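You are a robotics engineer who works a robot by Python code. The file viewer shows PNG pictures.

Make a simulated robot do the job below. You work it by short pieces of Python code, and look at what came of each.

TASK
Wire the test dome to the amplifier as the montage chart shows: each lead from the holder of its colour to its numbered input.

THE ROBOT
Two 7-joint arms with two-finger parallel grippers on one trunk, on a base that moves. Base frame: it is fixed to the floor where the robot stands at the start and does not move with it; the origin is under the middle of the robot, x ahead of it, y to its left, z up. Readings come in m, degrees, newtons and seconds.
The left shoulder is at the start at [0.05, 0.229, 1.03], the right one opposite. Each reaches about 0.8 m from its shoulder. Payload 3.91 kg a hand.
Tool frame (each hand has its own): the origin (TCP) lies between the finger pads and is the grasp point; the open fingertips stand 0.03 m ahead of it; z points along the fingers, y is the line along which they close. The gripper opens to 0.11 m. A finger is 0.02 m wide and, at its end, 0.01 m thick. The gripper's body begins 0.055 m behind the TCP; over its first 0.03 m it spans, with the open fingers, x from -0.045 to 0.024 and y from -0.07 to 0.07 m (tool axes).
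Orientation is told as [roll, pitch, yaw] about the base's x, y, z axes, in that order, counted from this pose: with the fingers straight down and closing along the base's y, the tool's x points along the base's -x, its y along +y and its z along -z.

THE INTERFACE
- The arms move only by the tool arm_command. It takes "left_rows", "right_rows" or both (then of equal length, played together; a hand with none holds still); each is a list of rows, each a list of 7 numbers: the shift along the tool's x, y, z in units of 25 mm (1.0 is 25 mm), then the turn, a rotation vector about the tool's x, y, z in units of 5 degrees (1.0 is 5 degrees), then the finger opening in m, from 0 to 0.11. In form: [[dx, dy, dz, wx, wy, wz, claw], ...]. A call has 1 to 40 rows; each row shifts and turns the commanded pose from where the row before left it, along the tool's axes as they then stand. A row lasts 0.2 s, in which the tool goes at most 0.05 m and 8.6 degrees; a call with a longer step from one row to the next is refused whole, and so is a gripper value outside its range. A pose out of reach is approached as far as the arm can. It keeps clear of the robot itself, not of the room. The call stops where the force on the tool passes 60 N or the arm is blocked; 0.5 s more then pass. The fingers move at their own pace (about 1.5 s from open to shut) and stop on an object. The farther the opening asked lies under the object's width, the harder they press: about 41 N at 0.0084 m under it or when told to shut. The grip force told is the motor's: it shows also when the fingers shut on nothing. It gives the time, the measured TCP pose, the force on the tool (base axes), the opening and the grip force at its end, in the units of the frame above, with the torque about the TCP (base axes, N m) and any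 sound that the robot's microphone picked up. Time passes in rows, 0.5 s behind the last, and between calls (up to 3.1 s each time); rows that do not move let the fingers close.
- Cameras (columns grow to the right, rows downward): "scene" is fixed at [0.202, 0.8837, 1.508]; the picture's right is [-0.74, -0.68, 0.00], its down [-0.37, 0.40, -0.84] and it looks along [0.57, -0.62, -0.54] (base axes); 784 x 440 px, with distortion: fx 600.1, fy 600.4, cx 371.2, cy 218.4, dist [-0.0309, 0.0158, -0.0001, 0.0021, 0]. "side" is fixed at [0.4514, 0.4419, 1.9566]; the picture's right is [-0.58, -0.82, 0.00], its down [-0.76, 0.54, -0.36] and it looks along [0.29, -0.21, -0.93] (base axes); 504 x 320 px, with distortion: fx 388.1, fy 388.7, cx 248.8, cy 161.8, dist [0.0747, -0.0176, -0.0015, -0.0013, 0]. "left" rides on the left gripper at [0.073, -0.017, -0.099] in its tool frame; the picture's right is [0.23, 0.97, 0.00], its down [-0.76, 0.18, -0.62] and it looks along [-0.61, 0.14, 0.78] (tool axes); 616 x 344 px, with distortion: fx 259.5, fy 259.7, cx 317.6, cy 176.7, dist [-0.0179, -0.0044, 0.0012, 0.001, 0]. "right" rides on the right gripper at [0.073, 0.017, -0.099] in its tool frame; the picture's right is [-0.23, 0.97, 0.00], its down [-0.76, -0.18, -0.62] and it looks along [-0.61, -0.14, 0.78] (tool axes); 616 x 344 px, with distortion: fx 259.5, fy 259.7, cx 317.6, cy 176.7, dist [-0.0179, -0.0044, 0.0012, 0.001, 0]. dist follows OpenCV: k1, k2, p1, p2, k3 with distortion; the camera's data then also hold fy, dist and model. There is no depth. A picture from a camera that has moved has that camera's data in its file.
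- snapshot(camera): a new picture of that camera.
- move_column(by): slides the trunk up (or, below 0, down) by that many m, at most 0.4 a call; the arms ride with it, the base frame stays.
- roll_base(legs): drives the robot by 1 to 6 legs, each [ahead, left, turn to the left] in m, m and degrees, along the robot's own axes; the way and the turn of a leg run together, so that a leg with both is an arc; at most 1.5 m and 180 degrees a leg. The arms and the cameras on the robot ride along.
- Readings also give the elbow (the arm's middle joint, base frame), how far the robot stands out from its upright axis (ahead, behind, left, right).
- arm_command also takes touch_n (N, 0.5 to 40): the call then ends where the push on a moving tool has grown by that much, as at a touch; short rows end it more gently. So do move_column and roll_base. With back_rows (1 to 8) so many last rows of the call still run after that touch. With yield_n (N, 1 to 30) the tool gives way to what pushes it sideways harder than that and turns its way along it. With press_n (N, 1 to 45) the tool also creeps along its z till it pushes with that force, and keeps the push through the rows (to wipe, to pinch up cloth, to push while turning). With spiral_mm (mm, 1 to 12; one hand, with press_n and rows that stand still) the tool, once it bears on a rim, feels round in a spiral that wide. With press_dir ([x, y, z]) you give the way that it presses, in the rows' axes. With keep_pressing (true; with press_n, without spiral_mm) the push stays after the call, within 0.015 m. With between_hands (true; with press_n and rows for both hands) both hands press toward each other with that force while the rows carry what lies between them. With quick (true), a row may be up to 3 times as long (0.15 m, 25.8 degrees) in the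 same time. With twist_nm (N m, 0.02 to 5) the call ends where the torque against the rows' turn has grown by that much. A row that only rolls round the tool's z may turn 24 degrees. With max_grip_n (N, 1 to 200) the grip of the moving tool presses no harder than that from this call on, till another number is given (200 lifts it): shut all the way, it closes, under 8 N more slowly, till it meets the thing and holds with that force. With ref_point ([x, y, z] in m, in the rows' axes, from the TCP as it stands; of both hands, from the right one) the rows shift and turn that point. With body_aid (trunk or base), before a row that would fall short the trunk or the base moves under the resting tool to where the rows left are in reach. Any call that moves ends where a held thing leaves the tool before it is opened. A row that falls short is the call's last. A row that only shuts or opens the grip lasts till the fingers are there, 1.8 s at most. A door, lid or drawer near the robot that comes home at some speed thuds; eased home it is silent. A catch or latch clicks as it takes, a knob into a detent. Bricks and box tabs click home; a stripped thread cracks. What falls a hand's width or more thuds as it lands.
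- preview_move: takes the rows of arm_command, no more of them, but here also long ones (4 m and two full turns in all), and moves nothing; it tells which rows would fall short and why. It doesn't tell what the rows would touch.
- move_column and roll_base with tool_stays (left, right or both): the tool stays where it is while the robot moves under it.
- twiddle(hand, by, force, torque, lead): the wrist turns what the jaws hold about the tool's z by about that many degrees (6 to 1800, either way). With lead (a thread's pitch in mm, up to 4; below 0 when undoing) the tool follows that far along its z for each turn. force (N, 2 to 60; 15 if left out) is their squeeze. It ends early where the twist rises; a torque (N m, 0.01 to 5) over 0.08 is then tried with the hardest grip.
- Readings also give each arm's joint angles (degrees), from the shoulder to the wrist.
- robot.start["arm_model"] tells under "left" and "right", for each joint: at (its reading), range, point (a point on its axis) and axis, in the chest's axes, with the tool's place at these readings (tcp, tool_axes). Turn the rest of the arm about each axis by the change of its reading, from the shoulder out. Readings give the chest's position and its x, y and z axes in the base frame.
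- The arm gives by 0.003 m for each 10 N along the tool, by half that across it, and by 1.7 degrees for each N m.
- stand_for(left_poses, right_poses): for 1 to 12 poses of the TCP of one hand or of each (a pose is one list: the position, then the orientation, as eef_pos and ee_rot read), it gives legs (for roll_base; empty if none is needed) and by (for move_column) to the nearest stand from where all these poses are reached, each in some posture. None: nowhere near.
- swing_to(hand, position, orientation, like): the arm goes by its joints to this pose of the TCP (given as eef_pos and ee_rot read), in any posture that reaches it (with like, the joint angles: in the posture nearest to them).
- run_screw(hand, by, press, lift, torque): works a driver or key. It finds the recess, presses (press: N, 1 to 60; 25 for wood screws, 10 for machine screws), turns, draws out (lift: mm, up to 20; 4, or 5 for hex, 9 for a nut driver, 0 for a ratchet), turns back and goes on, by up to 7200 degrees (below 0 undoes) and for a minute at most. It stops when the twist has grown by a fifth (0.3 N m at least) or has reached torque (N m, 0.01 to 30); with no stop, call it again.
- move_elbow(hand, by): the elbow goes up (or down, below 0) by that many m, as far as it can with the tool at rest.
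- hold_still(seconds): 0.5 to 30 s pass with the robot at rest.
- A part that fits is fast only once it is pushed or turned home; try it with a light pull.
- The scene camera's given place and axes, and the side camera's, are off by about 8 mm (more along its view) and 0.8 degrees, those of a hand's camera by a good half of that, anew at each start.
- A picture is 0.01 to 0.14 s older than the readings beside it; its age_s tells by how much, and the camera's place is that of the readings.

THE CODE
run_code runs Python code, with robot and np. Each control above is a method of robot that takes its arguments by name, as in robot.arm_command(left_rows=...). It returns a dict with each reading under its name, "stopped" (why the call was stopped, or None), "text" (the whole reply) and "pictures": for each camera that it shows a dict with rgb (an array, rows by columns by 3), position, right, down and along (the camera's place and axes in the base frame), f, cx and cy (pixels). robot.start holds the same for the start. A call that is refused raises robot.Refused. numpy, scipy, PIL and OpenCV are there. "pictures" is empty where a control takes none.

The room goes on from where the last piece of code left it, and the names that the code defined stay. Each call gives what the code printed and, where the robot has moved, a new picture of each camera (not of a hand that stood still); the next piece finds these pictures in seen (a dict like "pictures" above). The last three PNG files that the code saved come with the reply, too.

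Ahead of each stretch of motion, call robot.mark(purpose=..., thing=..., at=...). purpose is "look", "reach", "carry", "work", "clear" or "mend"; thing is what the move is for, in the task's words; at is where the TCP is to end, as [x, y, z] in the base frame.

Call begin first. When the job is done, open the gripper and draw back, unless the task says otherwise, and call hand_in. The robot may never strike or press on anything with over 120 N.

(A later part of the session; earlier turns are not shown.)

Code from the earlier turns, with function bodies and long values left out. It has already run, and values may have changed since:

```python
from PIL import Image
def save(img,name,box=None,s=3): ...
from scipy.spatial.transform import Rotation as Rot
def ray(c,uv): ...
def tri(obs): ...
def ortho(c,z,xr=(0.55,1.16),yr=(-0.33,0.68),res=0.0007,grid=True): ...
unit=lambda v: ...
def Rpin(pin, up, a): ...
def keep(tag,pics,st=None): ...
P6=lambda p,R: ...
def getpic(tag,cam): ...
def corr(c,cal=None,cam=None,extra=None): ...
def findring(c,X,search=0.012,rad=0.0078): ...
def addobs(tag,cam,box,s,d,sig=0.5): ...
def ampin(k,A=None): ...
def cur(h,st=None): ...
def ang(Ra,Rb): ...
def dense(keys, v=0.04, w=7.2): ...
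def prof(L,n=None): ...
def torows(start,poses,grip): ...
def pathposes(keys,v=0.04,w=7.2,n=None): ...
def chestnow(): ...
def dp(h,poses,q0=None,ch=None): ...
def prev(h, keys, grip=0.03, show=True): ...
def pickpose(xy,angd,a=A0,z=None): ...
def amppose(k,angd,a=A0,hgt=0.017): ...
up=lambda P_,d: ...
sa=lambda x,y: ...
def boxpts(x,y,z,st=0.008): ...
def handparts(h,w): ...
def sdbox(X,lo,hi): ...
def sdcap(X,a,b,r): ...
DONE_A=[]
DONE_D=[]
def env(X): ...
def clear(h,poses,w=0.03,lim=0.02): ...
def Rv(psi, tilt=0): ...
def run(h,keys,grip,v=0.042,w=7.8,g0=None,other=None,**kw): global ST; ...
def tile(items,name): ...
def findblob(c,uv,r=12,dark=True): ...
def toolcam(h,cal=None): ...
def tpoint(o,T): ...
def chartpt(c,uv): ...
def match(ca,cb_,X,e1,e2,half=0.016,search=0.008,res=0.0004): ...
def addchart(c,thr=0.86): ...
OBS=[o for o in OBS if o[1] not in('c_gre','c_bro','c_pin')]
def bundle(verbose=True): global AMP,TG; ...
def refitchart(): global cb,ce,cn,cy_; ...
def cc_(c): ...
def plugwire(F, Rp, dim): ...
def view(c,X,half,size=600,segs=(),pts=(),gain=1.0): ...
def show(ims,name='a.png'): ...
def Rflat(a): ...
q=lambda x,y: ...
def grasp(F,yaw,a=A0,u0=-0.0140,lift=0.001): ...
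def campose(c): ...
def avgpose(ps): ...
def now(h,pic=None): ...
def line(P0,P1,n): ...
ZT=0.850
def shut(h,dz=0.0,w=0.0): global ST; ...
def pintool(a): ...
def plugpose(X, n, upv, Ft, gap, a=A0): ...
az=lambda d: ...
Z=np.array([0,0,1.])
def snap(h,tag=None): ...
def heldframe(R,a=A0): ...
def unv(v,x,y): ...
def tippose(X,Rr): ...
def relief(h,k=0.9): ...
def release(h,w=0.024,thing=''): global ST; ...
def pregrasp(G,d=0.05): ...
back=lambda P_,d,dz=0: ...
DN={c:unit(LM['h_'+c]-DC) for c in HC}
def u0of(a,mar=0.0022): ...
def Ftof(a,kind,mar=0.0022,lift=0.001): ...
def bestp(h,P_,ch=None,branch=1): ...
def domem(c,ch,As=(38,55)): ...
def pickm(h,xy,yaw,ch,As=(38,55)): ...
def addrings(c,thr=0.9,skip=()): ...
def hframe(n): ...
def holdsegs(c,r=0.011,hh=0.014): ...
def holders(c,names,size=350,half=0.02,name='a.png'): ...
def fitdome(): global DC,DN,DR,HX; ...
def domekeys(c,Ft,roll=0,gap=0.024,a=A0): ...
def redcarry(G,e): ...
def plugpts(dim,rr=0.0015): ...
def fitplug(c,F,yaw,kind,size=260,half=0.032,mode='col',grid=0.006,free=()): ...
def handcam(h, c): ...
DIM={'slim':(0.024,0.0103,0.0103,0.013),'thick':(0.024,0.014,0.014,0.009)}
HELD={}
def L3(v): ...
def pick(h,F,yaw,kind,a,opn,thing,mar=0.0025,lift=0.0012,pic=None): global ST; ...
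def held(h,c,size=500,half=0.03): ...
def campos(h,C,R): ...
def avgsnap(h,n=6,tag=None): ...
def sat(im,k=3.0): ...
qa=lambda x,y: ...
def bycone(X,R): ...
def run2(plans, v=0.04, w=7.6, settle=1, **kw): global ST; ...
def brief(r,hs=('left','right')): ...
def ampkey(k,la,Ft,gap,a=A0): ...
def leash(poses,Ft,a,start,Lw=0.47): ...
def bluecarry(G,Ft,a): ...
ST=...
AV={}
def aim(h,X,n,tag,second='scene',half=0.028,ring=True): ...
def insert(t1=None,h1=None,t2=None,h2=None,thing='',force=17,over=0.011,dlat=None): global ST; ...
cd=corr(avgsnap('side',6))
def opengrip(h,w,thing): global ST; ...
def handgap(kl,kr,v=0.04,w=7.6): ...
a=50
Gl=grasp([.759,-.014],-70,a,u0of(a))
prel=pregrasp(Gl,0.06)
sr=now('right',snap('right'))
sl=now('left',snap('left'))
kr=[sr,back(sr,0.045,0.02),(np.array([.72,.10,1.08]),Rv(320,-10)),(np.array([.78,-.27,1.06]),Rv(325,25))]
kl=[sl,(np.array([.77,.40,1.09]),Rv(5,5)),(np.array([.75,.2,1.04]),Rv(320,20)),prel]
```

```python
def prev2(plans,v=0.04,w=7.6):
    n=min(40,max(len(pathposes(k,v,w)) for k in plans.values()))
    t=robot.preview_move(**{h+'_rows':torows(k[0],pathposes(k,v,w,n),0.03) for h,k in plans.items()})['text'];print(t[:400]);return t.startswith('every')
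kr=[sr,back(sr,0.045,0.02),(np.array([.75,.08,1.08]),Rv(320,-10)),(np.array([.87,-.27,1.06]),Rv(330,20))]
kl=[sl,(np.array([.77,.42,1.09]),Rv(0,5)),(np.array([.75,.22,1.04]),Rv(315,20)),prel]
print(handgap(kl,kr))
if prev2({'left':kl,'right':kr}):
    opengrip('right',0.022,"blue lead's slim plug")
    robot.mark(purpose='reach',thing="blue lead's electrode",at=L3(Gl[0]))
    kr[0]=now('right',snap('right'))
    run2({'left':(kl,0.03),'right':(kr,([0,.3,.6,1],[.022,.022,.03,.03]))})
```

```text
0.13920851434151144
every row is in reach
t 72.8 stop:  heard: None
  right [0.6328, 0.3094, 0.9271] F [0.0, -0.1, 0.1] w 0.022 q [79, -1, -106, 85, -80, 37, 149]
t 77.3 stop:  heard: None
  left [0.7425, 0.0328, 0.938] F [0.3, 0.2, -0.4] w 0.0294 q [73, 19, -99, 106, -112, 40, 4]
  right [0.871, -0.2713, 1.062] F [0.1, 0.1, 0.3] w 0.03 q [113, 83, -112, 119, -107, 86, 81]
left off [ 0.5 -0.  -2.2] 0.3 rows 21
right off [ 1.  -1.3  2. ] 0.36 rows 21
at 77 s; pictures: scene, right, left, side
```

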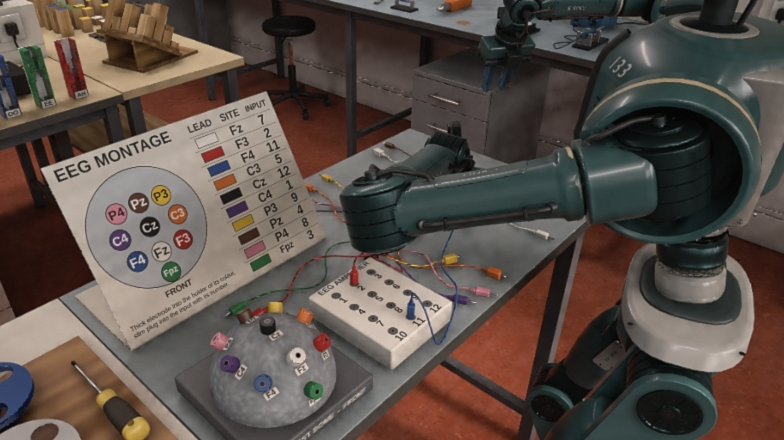

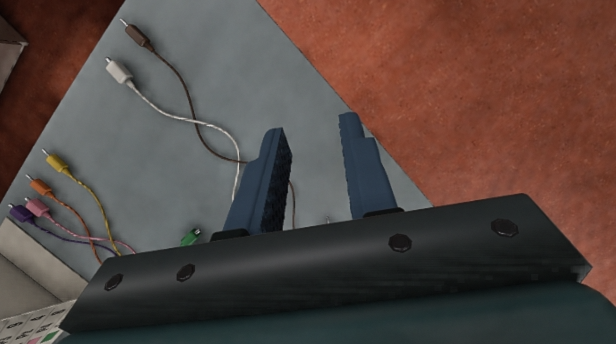

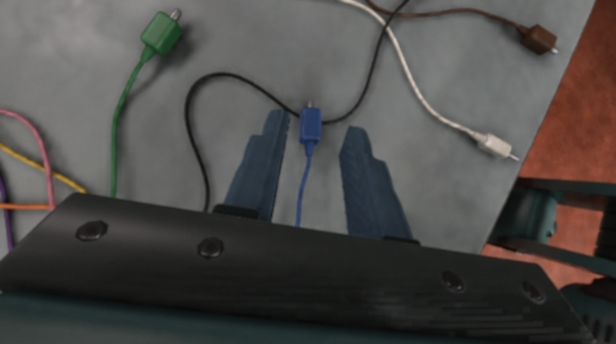

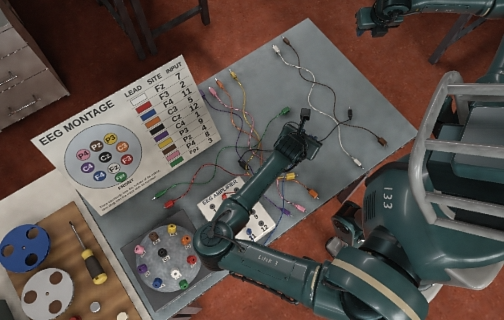

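```python
keep('b2',{k:seen[k] for k in('right','left')})
cl=handcam('left',avgsnap('left',5))
F1,y1,v1=fitplug(cl,[.759,-.014],-70,'thick')
sg=plugwire(F1,Rflat(y1),DIM['thick'])
show([v1,view(cl,F1-0.012*az(y1),.032,500,gain=1.4),view(cd,F1-0.012*az(y1),.032,500,sg,gain=1.3)])
cs=corr(getpic('d1','scene'))
```

```text
fit [ 0.7597 -0.0129  0.857 ] yaw -62.5 moved [0.7 1.1 0. ]
at 77 s; pictures: a.png
```

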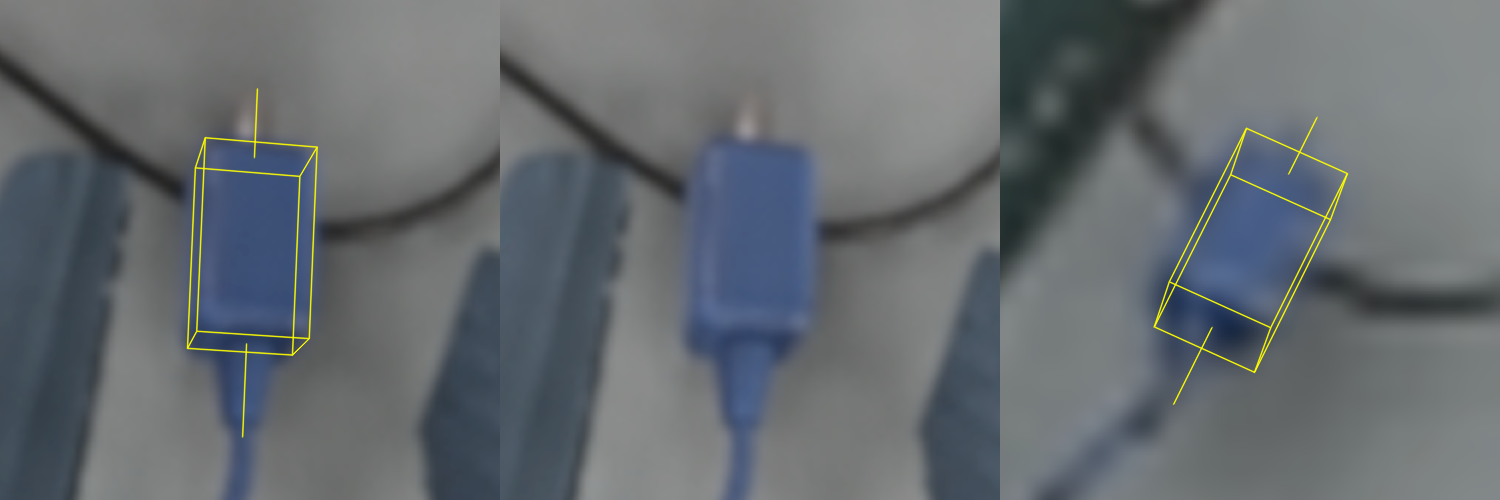

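```python
def pick3(h,F,pin,kind,a,opn,thing,mar=0.0025,lift=0.0012,pic=None,upv=Z,via=None):
    global ST
    pin=unit(pin);R=Rpin(pin,upv,a);G=(np.array(F)-R@Ftof(a,kind,mar,lift),R);s0=now(h,pic)
    mid=(G[0]+[0,0,0.016]-0.003*unit(pin*[1,1,0]),G[1]) if via is None else (G[0]+via,G[1]);po=pathposes([s0,mid,G],v=0.012,w=4)
    print('clear:',clear(h,po,opn,0.012))
    robot.mark(purpose='reach',thing=thing,at=L3(G[0]))
    r=robot.arm_command(**{h+'_rows':torows(s0,po,opn)+[[0,0,0,0,0,0,opn],[0,0,0,0,0,0,0.0]]});ST=r;brief(r,[h])
    c=snap(h);G1=now(h,c);Ft=G1[1].T@(np.array(F)-G1[0]);pt=G1[1].T@pin;aa=np.degrees(np.arctan2(pt[0],pt[2]))
    print('Ft',(Ft*1e3).round(1),'planned',(Ftof(a,kind,mar,lift)*1e3).round(1),'a %.1f'%aa);Ft[1]=0
    HELD[h]=dict(Ft=Ft,a=aa,kind=kind,G=G1,pic=c)
    return (not r['stopped']) and abs(ST[h+'_width']-DIM[kind][1])<0.002
for a in (42,50): print(a,[int(min(bestp('left',domekeys('blue',Ftof(a,'thick'),roll,gap,a))[0] for gap in(0,.04))) for roll in(-45,-30,-15,0,15,30,45)])
a=46;pin=np.cos(np.radians(7))*az(-62.5)-np.sin(np.radians(7))*Z;Fb3=np.array([.7592,-.0125,.859])
R=Rpin(pin,Z,a);G=(Fb3-R@Ftof(a,'thick'),R)
def bluethick(G,Ft,a):
    e=domekeys('blue',Ft,0,0.022,a)
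    return [G,(G[0]+[-0.005,0.015,0.08],G[1]),(np.array([.68,.25,1.13]),Rv(305,15)),(np.array([.57,.48,1.08]),Rv(312,8)),(np.array([.565,.60,1.04]),e[1]),(e[0]+0.02*DN['blue'],e[1]),e]
k2=[now('left')]+bluethick(G,Ftof(a,'thick'),a);ok=prev('left',k2);print(clear('left',pathposes(k2),0.014,.03))
if ok and pick3('left',Fb3,pin,'thick',a,0.028,"blue lead's electrode"):
    H=HELD['left'];keys=bluethick(H['G'],H['Ft'],H['a'])
    robot.mark(purpose='carry',thing="blue lead's electrode to holder F4",at=L3(keys[-1][0]-0.022*DN['blue']))
    run2({'left':(keys,0.0)},v=0.033)
```

```text
42 [-1, -1, 35, 27, 25, 22, 16]
50 [-1, -1, 29, 26, 24, 18, 11]
rows 25 | own: margin 11 step 13 end [ 48.  80. -48.  94. -95.  89. -52.] | every row is in reach
tip-table 9@1 tip-hold 24@24 fing-table 30@1
clear: tip-table 5@6
t 79.7 stop:  heard: None
  left [0.7455, 0.0114, 0.8885] F [0.4, 0.5, 0.3] w 0.0138 q [66, 13, -100, 100, -127, 43, 18]
Ft [ 4.8 -1.  39.2] planned [ 6.2  0.  37.2] a 45.8
t 85.7 stop:  heard: None
  left [0.6246, 0.6101, 1.0087] F [0.9, -0.4, -0.5] w 0.0138 q [80, 82, -85, 94, -89, 83, -50]
left off [ 0.2 -1.8  4.3] 0.27 rows 29
at 86 s; pictures: scene, left, side
```

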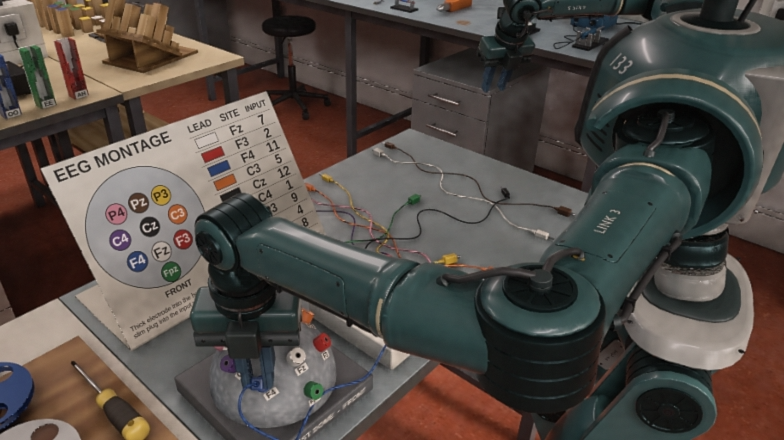

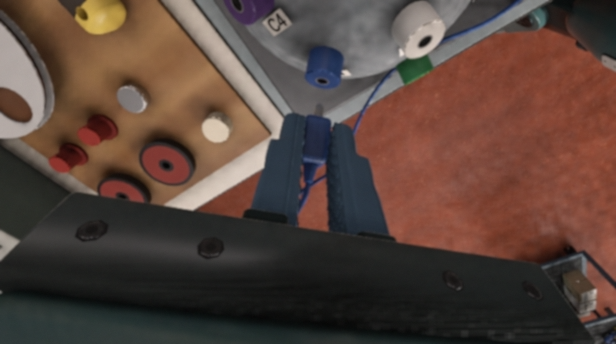

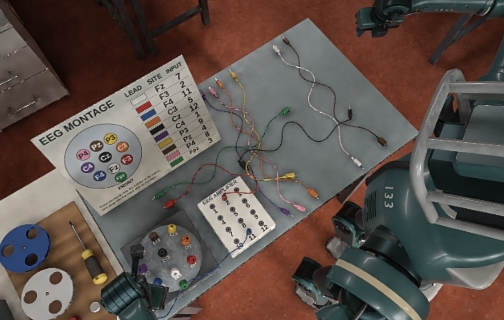

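```python
aim('left',HX['blue'],DN['blue'],'b3',ring=False)
H=HELD['left'];p,R=AV['pose'];sg=plugwire(p+R@H['Ft'],heldframe(R,H['a']),DIM['thick']);m=p+R@(H['Ft']-0.008*pintool(H['a'])[0])
VV=[view(AV['ch'],m,.036,500,sg,gain=1.5),view(AV['c2'],m,.036,500,sg,[HX['blue']],gain=1.5),view(AV['c2'],m,.036,500,gain=1.5)];show(VV,'b.png')
```

```text
tip-hole [-7.5  6.1 12.2] along 15.3 tilt 0.2
at 86 s; pictures: a.png, b.png
```

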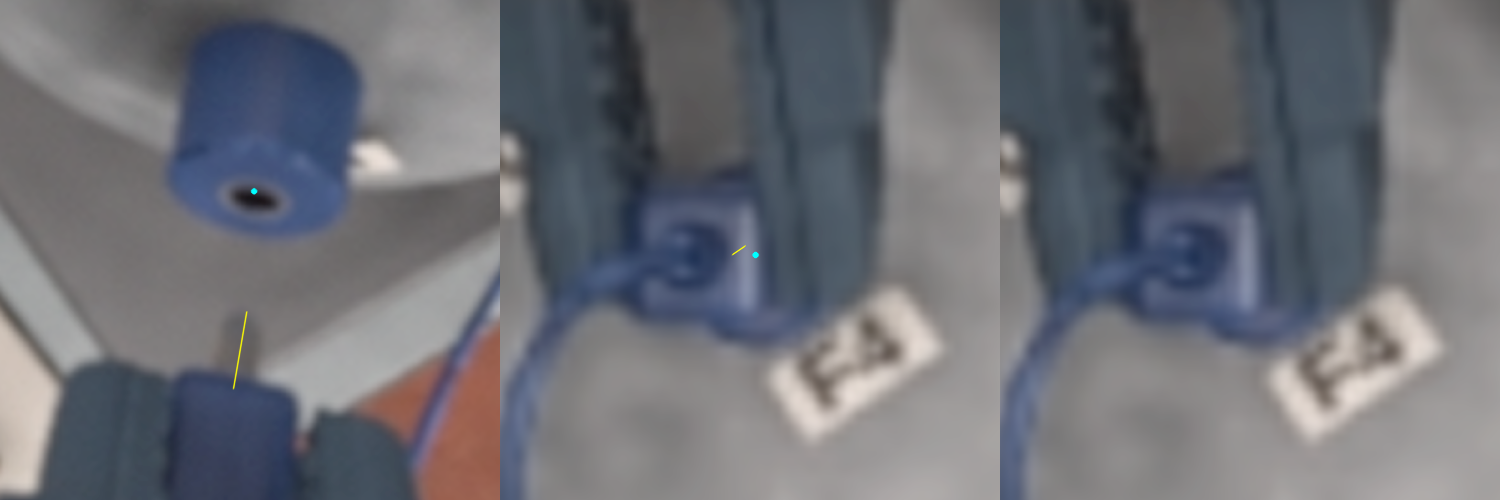

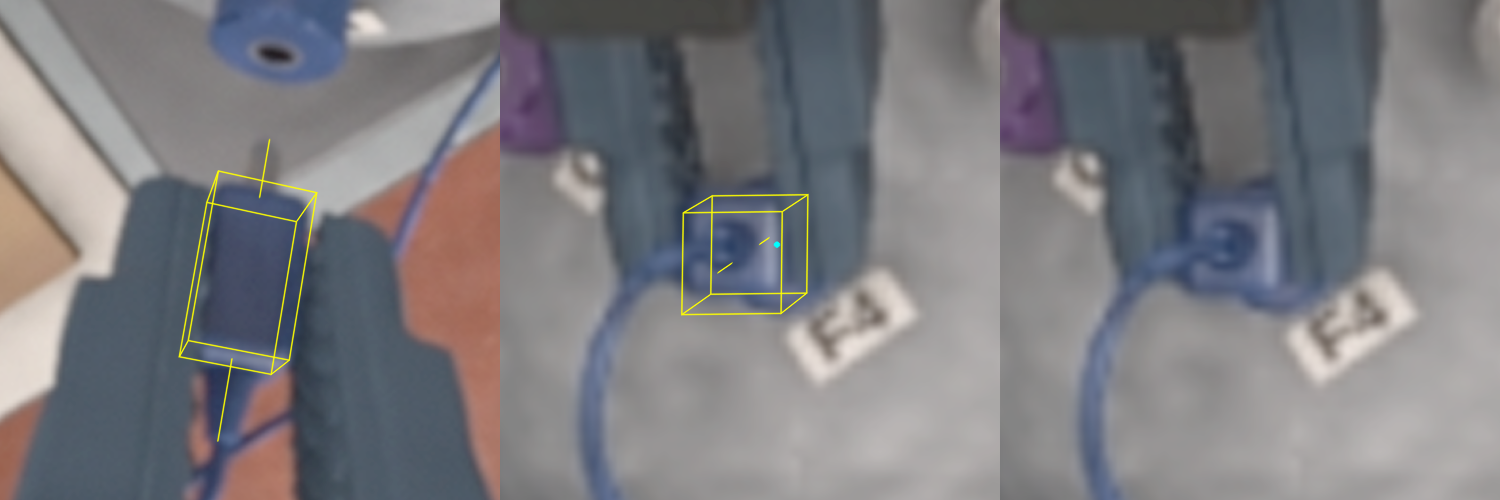

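```python
def adjust(h,da=0,dw=0,du=0,half=0.028):
    H=HELD[h];pn,upv=pintool(H['a']);H['Ft']=H['Ft']+dw*upv+du*pn;H['a']+=da
    p,R=AV['pose'];Rp=heldframe(R,H['a']);Fw=p+R@H['Ft'];sg=plugwire(Fw,Rp,DIM[H['kind']]);m=Fw-0.012*Rp[:,0];AV['tip']=Fw+DIM[H['kind']][3]*Rp[:,0]
    show([view(AV['ch'],m,half,375,sg,gain=1.6),view(AV['ch'],m,half,375,gain=1.6),view(AV['c2'],m,half*.7,375,sg,gain=1.6),view(AV['c2'],m,half*.7,375,gain=1.6)],'b.png')
AV['c2']=corr(avgsnap('scene',12));AV['ch']=handcam('left',avgsnap('left',8))
adjust('left',-4.5,0.0006)
```

```text
at 86 s; pictures: b.png
```

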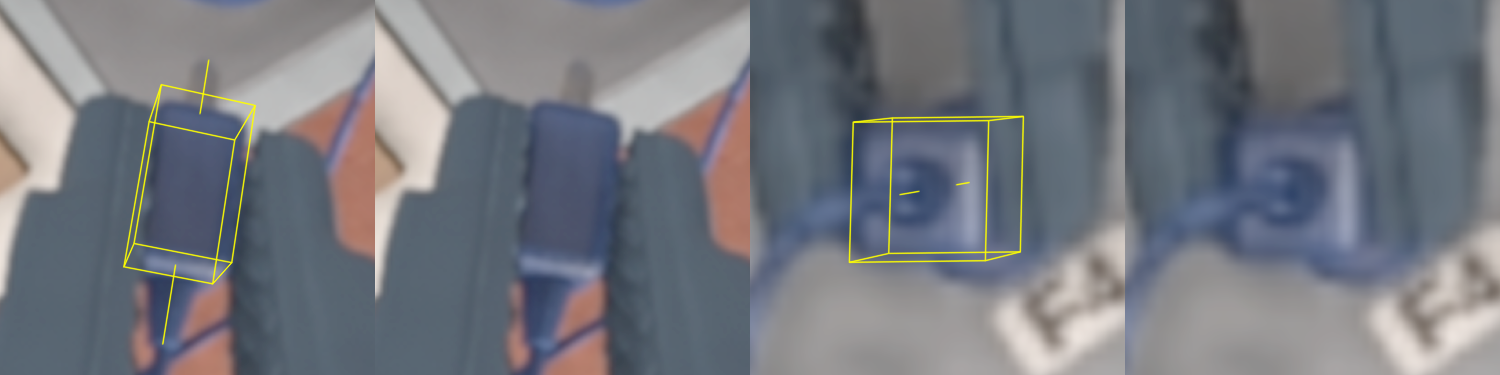

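```python
H=HELD['left'];H['Ft']=H['Ft']-0.0005*pintool(H['a'])[0]
insert((243,314),(255,197),thing="blue lead's electrode into holder F4",force=16)
```

```text
tip vs model [-0.   0.4  0.1] hole vs map [-0.6  0.2  0.2]
shift [-0.7  1.7 -2. ] gap 15.0
t 89.2 stop: stopped in row 15 (left hand): the force on the tool changed by as much as was asked; the  heard: snap
  left [0.6338, 0.6016, 0.9893] F [-4.6, -0.1, 3.4] w 0.0138 q [77, 81, -85, 93, -87, 78, -51]
depth 9.9 side [ 0.5 -0.2  0.5]
at 89 s; pictures: scene, left, side, a.png
```

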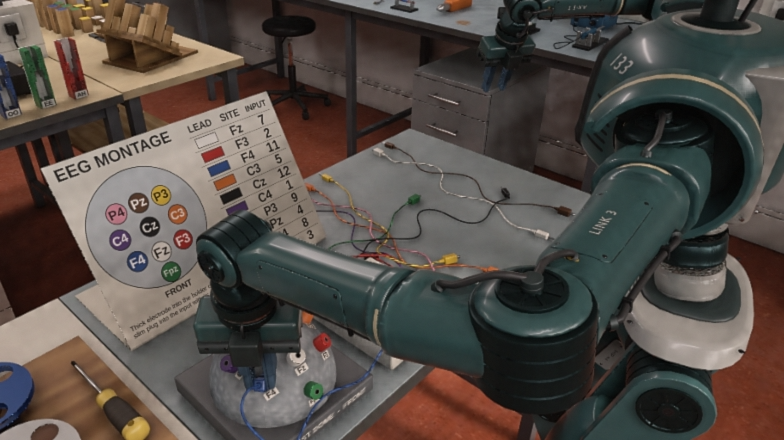

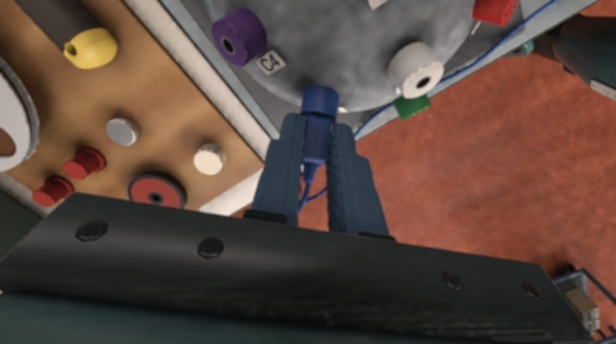

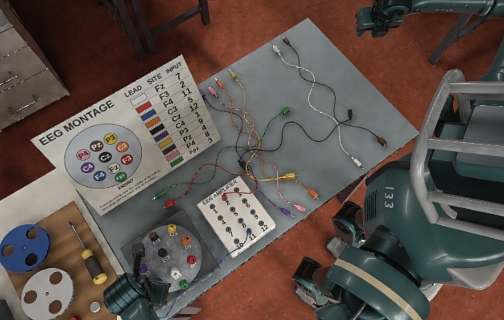

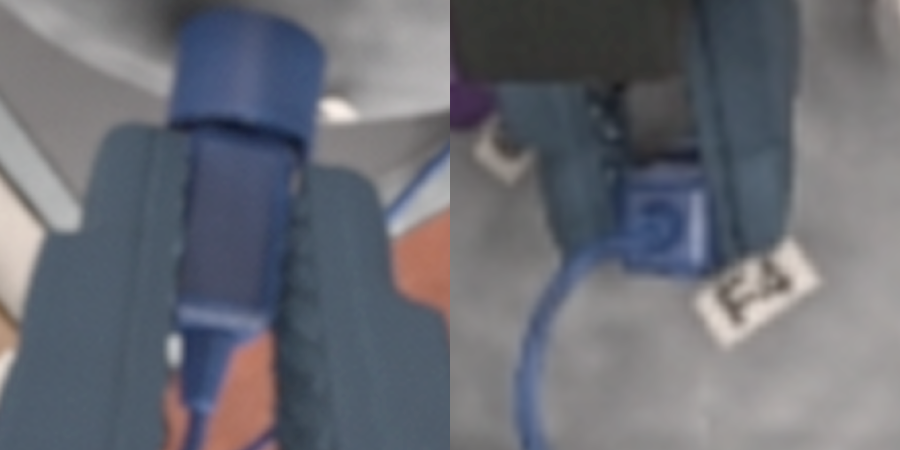

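```python
DONE_D.append('blue');DIM['thick']=(0.024,0.014,0.014,0.0097)
cd=corr(avgsnap('side',10))
Image.fromarray(ortho(cd,ZT+.004,(0.56,1.14),(-0.25,0.52),0.00055,0.05)).save('a.png')
```

```text
at 89 s; pictures: a.png
```

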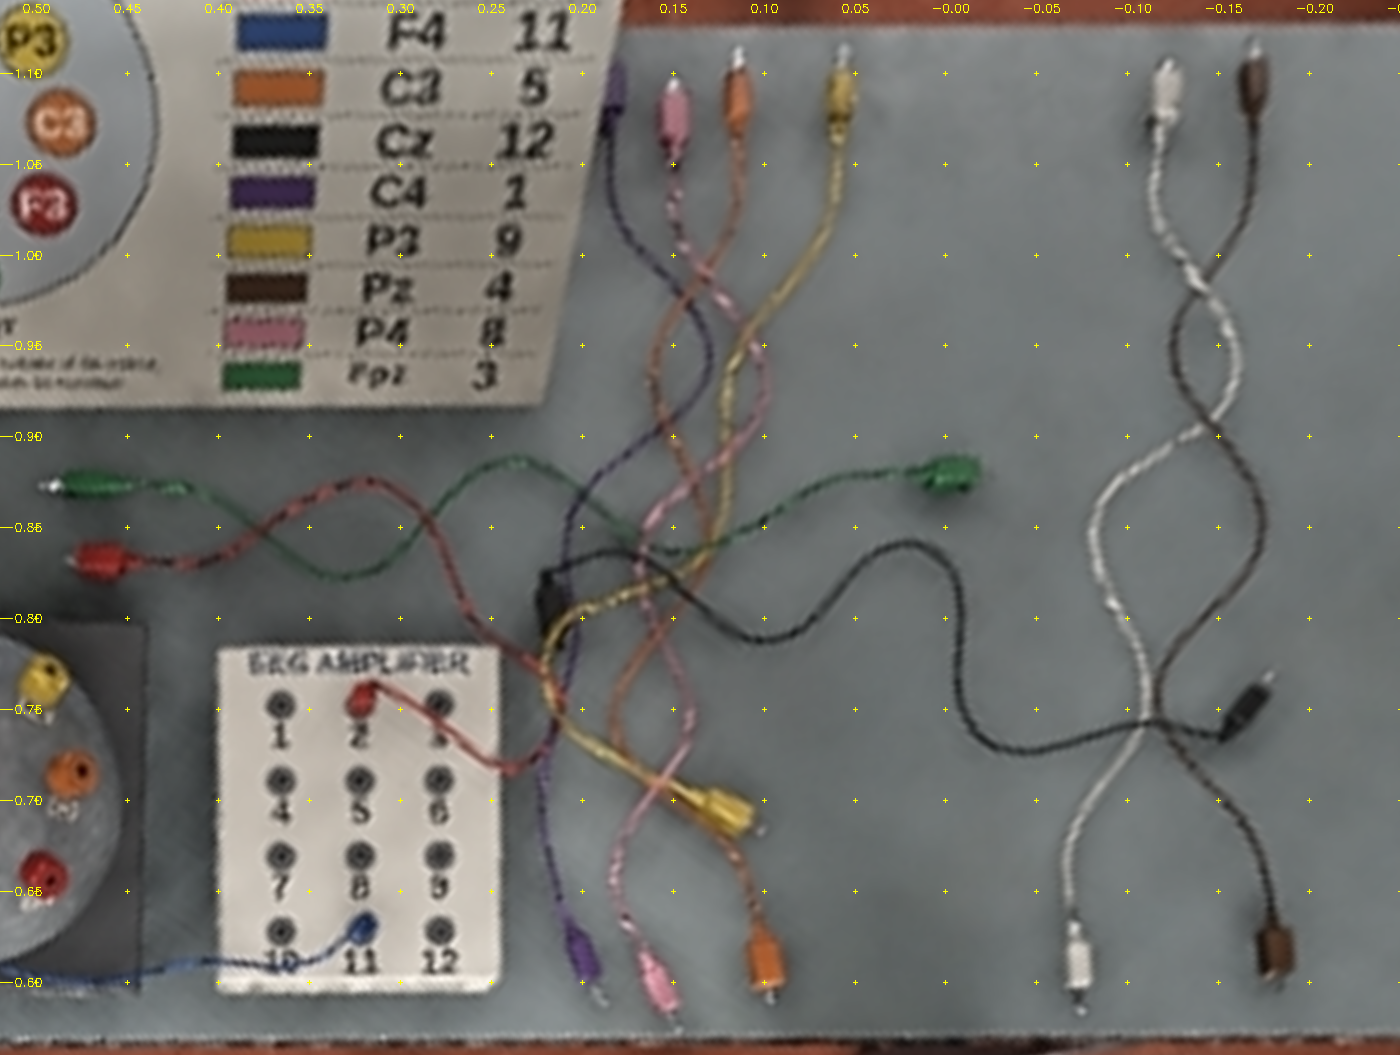

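```python
Fk,yk,v=fitplug(cd,[.762,-.173],-41,'slim',mode='lum');show([v])
a=40;Gr=grasp(Fk,yk,a,u0of(a));prer=pregrasp(Gr)
sr=now('right',snap('right'));sl=now('left',snap('left'))
kr=[sr,prer]
kl=[sl,(sl[0]-0.05*sl[1][:,2]+0.004*DN['blue'],sl[1]),(np.array([.70,.56,1.13]),Rv(320,5))]
def blackcarry(G,Ft,a):
    e=ampkey(12,305,Ft,0.026,a)
    return [G,(G[0]+[0.0,0.01,0.09],G[1]),(np.array([.80,.02,1.2]),Rv(335,50)),(np.array([.83,.17,1.38]),Rv(350,55)),(np.array([.83,.16,1.45]),Rv(350,55)),(np.array([.79,-.05,1.45]),Rv(340,50)),(np.array([.78,-.03,1.38]),Rv(335,45)),(np.array([.73,.20,1.27]),Rv(320,15)),(np.array([.66,.28,1.1]),Rv(307,-25)),up(e,.03),e]
k2=kr+blackcarry(Gr,Ftof(a,'slim'),a);prev('right',k2);print(leash(pathposes(k2),Ftof(a,'slim'),a,(.825,.22),0.49))
ok=prev2({'left':kl,'right':kr+[Gr]})
```

```text
fit [ 0.7595 -0.1717  0.8551] yaw -37.9 moved [-2.5  1.3  0. ] 
rows 51 | own: none at 3 | right hand would fall short: row 4, 5, 6, 10, 11 (row 4: joint 4 at its end (1 is at the shoulder); short by 0.038 m and 5.0 degrees; another posture of the arm reaches the last pose; with body_aid the robot looks for a place from which the rows are in reach)
[[0.826, 0.2], [0.827, 0.168], [0.827, 0.169], [0.827, 0.164], [0.824, 0.131], [0.818, 0.092], [0.811, 0.053], [0.804, 0.015], [0.795, -0.024], [0.783, -0.046], [0.778, -0.036], [0.77, -0.018]]
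right hand would fall short: row 5, 6, 7 (row 5: joint 4 at its end (1 is at the shoulder); short by 0.031 m and 4.0 degrees; another posture of the arm reaches the last pose; with body_aid the robot looks for a place from which the rows are in reach)
at 89 s; pictures: scene, side, a.png
```

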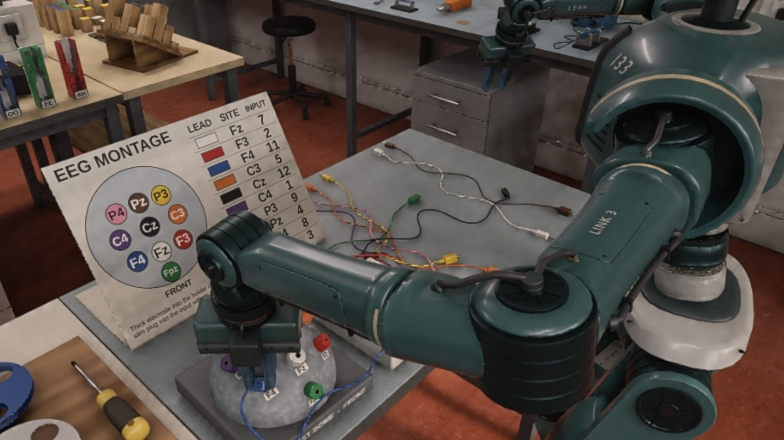

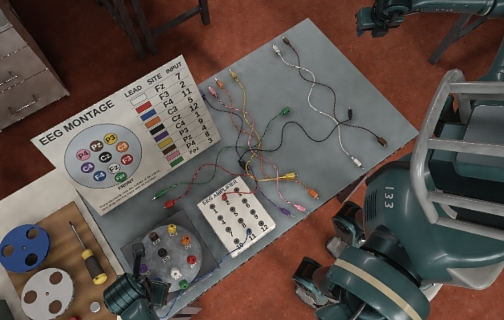

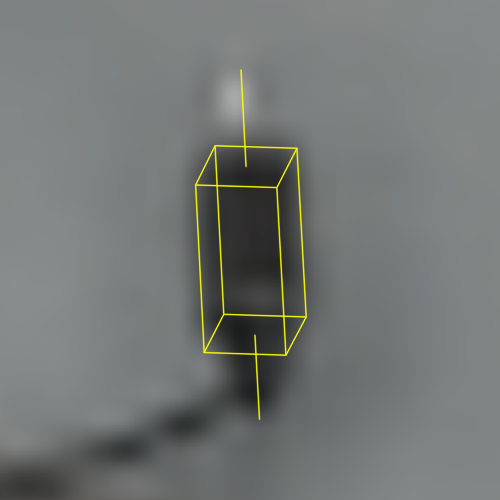

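```python
prer=(Gr[0]+[0,0,0.045]-0.008*az(yk),Gr[1])
kr=[sr,(np.array([.82,-.19,.97]),Rv(325,40)),prer]
def blackcarry(G,Ft,a):
    e=ampkey(12,305,Ft,0.026,a)
    return [G,(G[0]+[0.012,0.012,0.04],G[1]),(np.array([.82,-.08,1.03]),Rv(328,48)),(np.array([.86,.06,1.22]),Rv(340,48)),(np.array([.84,.17,1.38]),Rv(350,55)),(np.array([.84,.16,1.45]),Rv(350,55)),(np.array([.81,-.03,1.45]),Rv(335,45)),(np.array([.80,-.02,1.38]),Rv(330,40)),(np.array([.74,.20,1.27]),Rv(320,10)),(np.array([.66,.28,1.1]),Rv(307,-25)),up(e,.03),e]
k2=kr+blackcarry(Gr,Ftof(a,'slim'),a);ok1=prev('right',k2)
ok=prev2({'left':kl,'right':kr+[Gr]});print(clear('left',pathposes(kl),0.026,.03))
if ok and ok1:
    opengrip('left',0.026,"blue lead's electrode");kl[0]=now('left',snap('left'))
    robot.mark(purpose='reach',thing="black lead's slim plug",at=L3(Gr[0]))
    run2({'left':(kl,0.028),'right':(kr,0.026)},v=0.03)
```

```text
rows 50 | own: margin 2 step 15 end [  94.    2. -119.   97.  -64.   24.  145.] | every row is in reach
every row is in reach
tip-dplug 3@0 tip-hold 24@0 fing-dplug 25@0
t 89.8 stop:  heard: None
  left [0.6316, 0.6013, 0.989] F [0.5, -0.2, -0.7] w 0.0259 q [77, 82, -85, 93, -86, 77, -52]
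t 92.5 stop:  heard: None
  left [0.6998, 0.5605, 1.1303] F [0.5, -0.5, -0.1] w 0.0277 q [89, 68, -74, 88, -87, 101, -35]
  right [0.7291, -0.149, 0.9205] F [0.3, 0.0, 0.6] w 0.0257 q [78, 39, -129, 136, -147, 115, 162]
left off [-0.2  0.5  0.3] 0.32 rows 12
right off [ 0.7 -1.5 -2.1] 0.12 rows 12
at 92 s; pictures: scene, right, left, side
```

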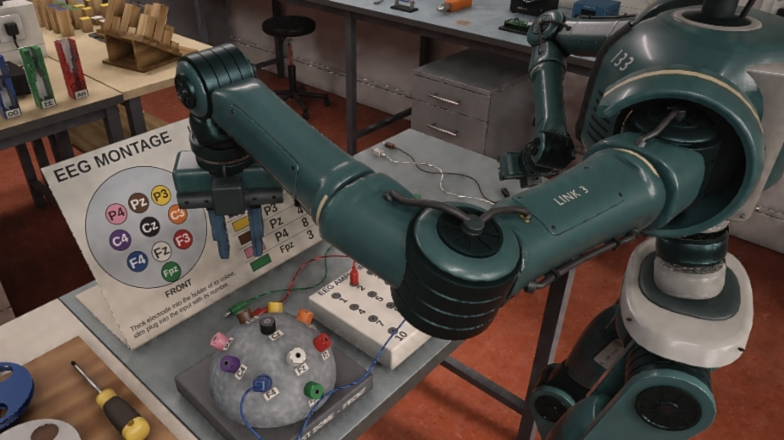

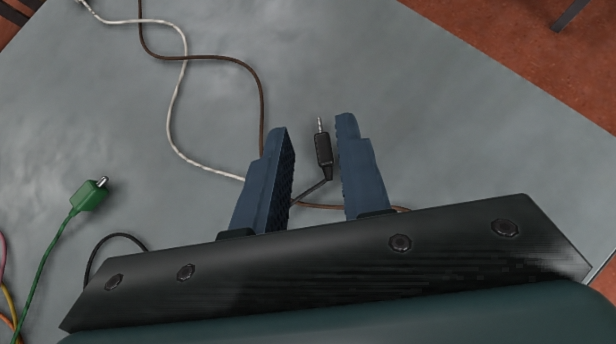

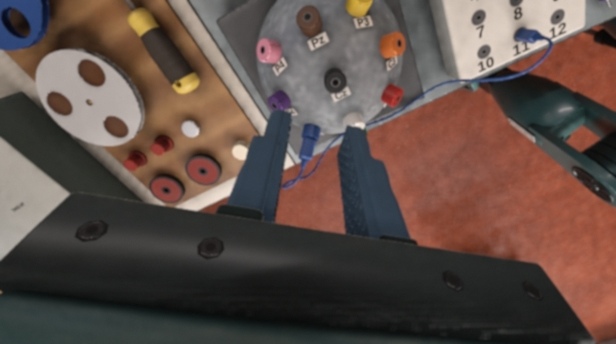

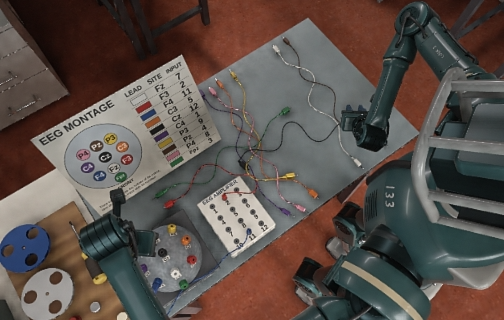

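```python
keep('k3',{k:seen[k] for k in('right','left')})
cr=handcam('right',seen['right']);Fk,yk,v=fitplug(cr,Fk,yk,'slim',mode='lum',grid=0.003)
VA=holders(getpic('k3','left'),['black','brown','pink','purple'],250);show([v,np.concatenate([np.concatenate([VA[0][0],VA[1][0]],1),np.concatenate([VA[2][0],VA[3][0]],1)],0)])
Gr=grasp(Fk,yk,a,u0of(a));prev('right',[now('right')]+blackcarry(Gr,Ftof(a,'slim'),a))
```

```text
fit [ 0.7615 -0.1722  0.8551] yaw -37.2 moved [ 2.  -0.5  0. ] 
rows 44 | own: margin 5 step 10 end [  93.    2. -120.   97.  -65.   23.  145.] | every row is in reach
at 92 s; pictures: scene, side, a.png
```

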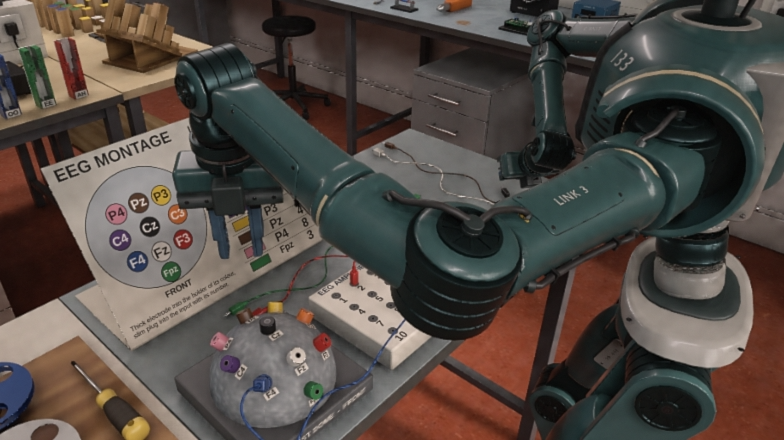

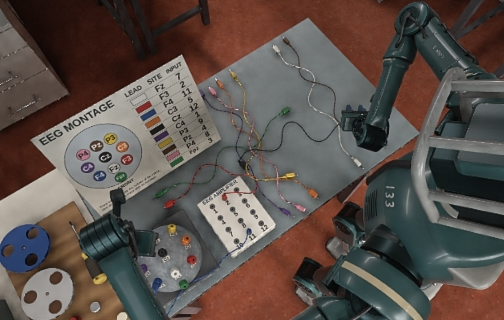

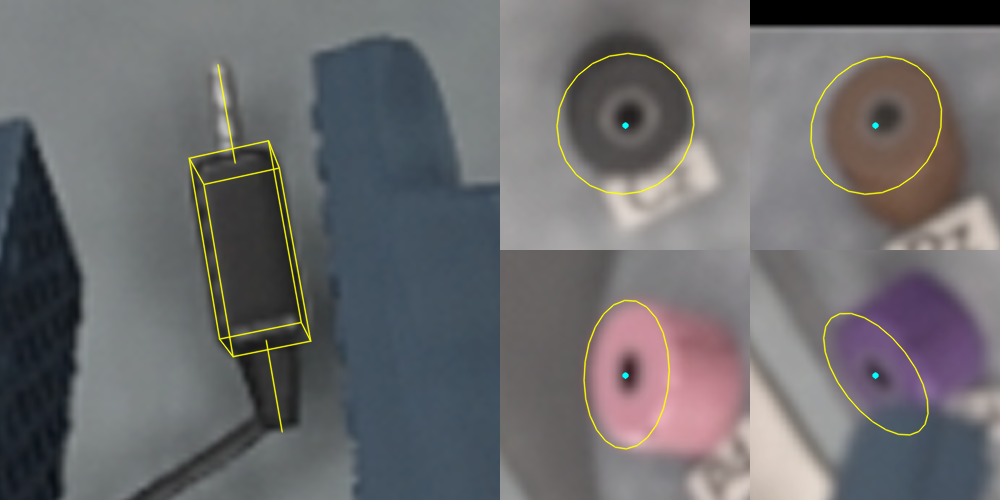

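```python
c=getpic('k3','left')
for v,k,xy in [(VA[0],'black',(129,116)),(VA[1],'brown',(135,116)),(VA[2],'pink',(130,123)),(VA[3],'purple',(128,125))]: OBS.append((c,'h_'+k,unv(v,*xy),0.35))
addrings(c,0.9)
if pick('right',Fk,yk,'slim',40,0.024,"black lead's slim plug"):
    H=HELD['right'];KB=blackcarry(H['G'],H['Ft'],H['a'])
    robot.mark(purpose='carry',thing="black lead's slim plug to input 12",at=L3(KB[-1][0]-[0,0,.026]))
    run2({'right':(KB[:6],0.0)},v=0.035,settle=0)
```

```text
k3 left [(7, [-0.2, -1.4]), (10, [-0.4, -1.4]), (12, [-0.4, -1.6])]
clear: tip-table 1@5
t 94.6 stop:  heard: None
  right [0.7351, -0.1532, 0.8793] F [0.0, 0.6, 0.5] w 0.0106 q [75, 38, -133, 130, -152, 110, 164]
Ft [ 2.2 -0.3 40.8] planned [ 3.   0.  38.8] a 39.9
t 99.6 stop:  heard: None
  right [0.8406, 0.1593, 1.4494] F [-0.7, -0.2, 0.3] w 0.0106 q [140, 0, -95, 66, -97, 103, 82]
right off [ 0.6 -0.7 -0.6] 0.22 rows 23
at 100 s; pictures: scene, right, side
```

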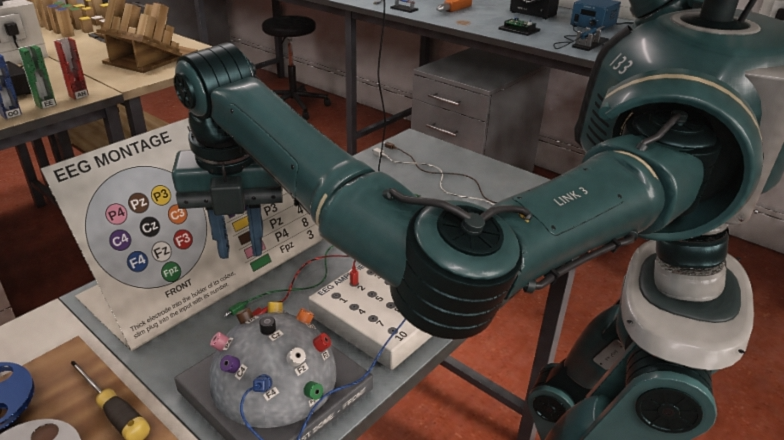

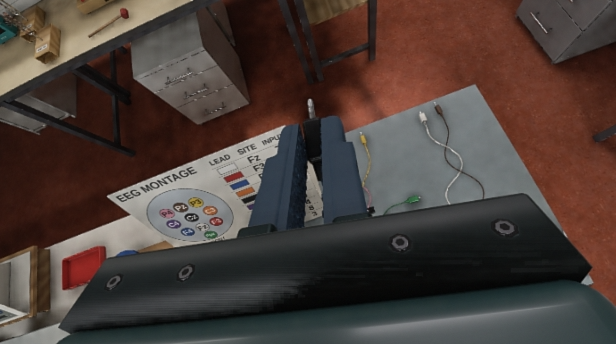

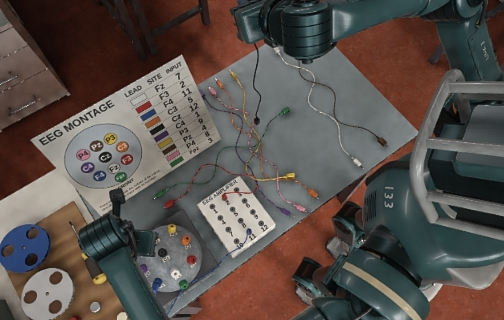

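```python
o,d=ray(corr(snap('side')),(257,121));print([ (o+d*(z-o[2])/d[2]).round(3) for z in(.9,.93,.96)])
keys=[now('right')]+KB[6:]
if prev('right',keys,0.0): run2({'right':(keys,0.0)},v=0.03)
```

```text
[array([0.883, 0.108, 0.9  ]), array([0.871, 0.117, 0.93 ]), array([0.859, 0.127, 0.96 ])]
rows 25 | own: margin 8 step 10 end [  94.    3. -119.   98.  -64.   24.  145.] | every row is in reach
t 110.3 stop:  heard: None
  right [0.6375, 0.2654, 0.9503] F [0.4, -0.1, -0.5] w 0.0106 q [92, 3, -118, 97, -68, 25, 147]
right off [ 1.5  1.5 -2.4] 0.38 rows 33
at 110 s; pictures: scene, right, side
```

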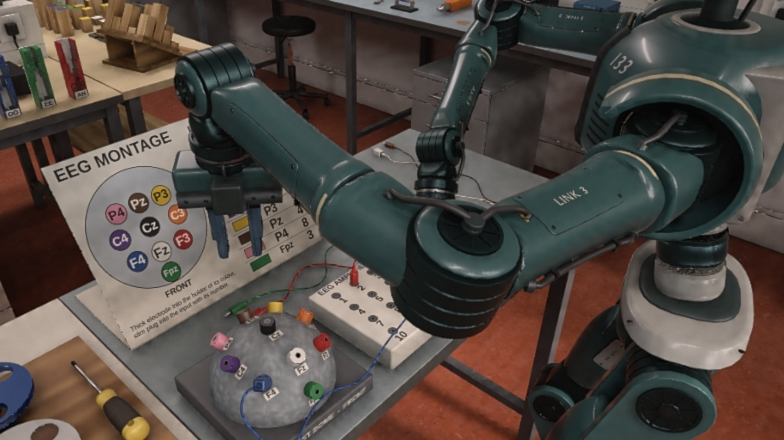

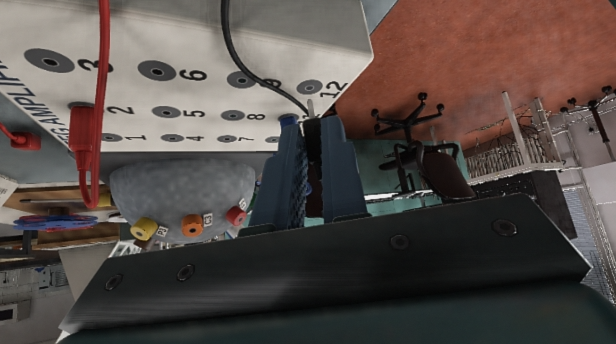

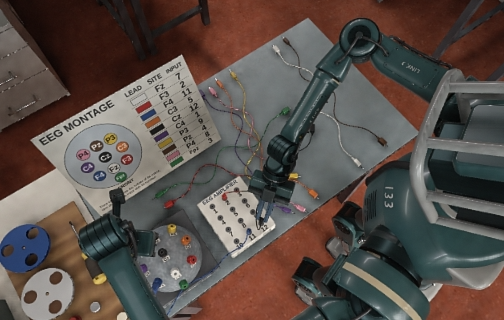

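```python
aim('right',ampin(12),Z,'k4',second='side',half=0.04)
save(seen['right']['rgb'],'b.png',(200,0,400,170),5)
save(snap('left')['rgb'],'c.png',(440,0,616,110),6)
```

```text
ring 0.93 [0.  2.6]
tip-hole [ 1.5  1.7 10.5] along 10.5 tilt 0.2
at 111 s; pictures: a.png, b.png, c.png
```

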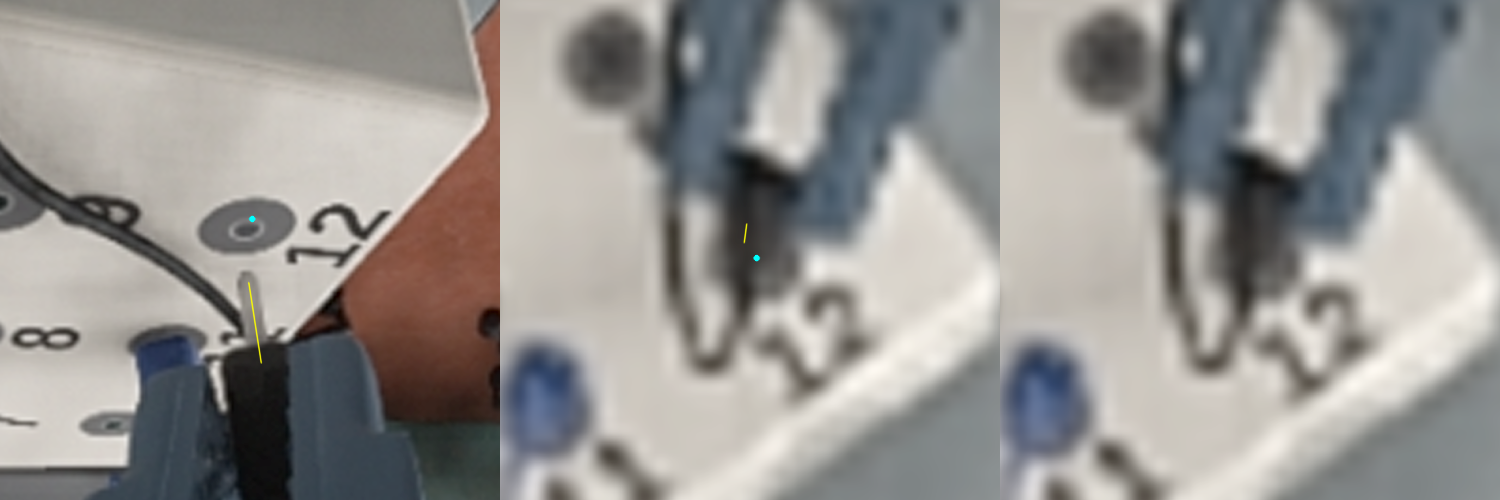

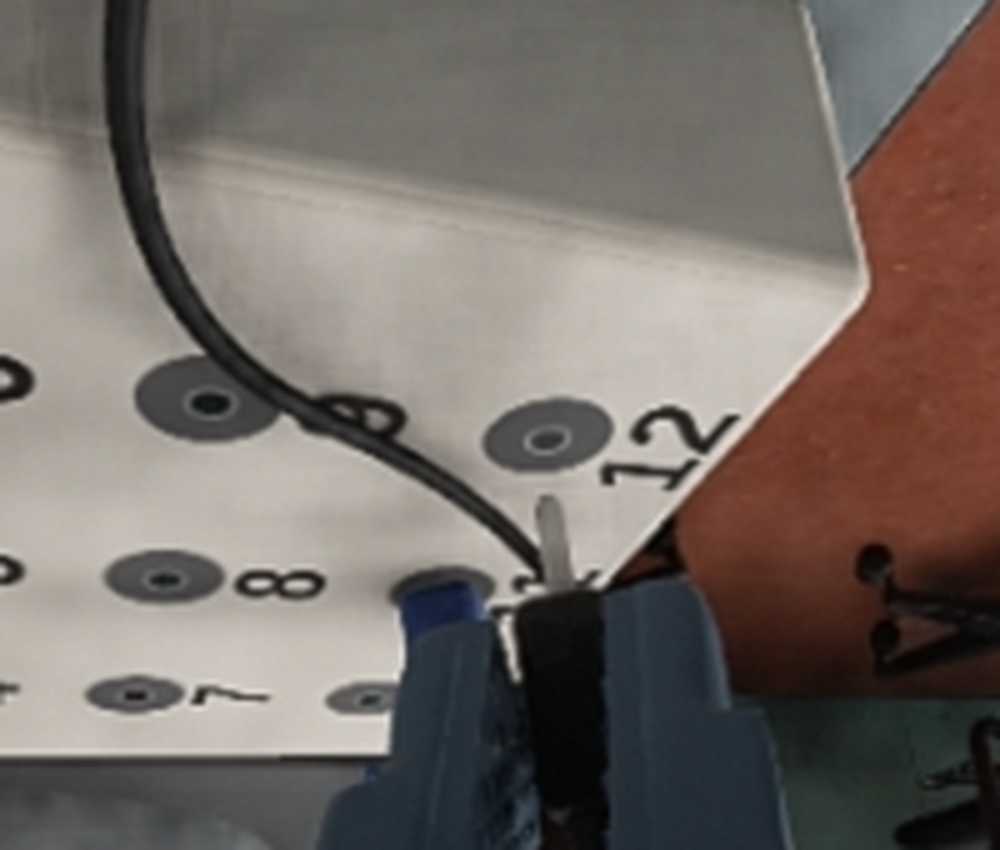

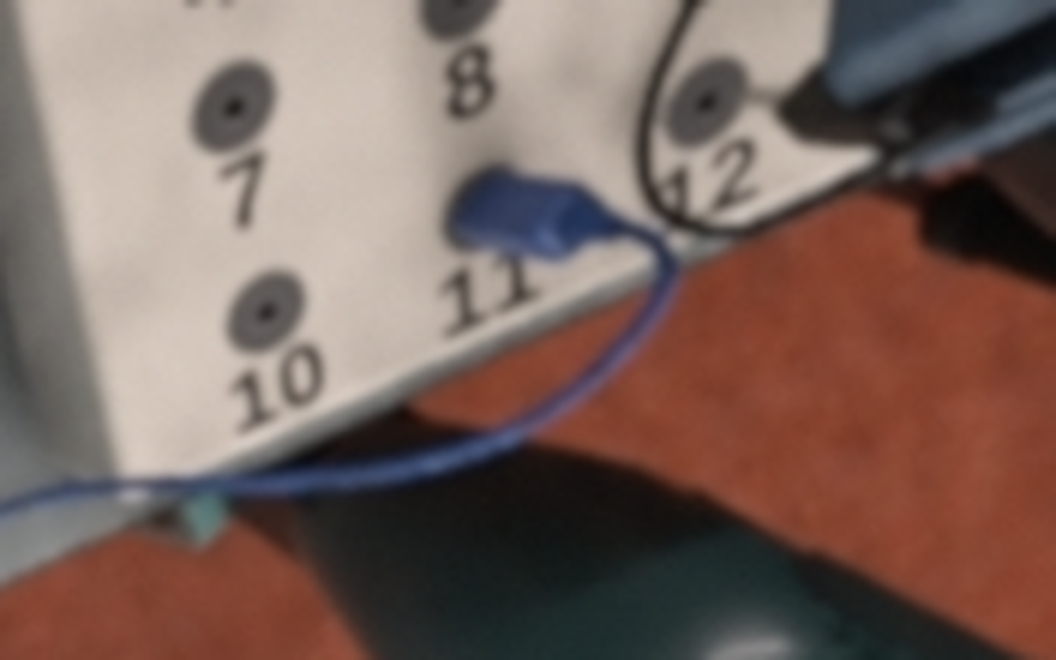

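```python
aim('right',ampin(12),Z,'k4',second='left',half=0.024)
```

```text
ring 0.93 [0.  2.6]
tip-hole [ 1.5  1.7 10.5] along 10.5 tilt 0.2
at 111 s; pictures: a.png
```

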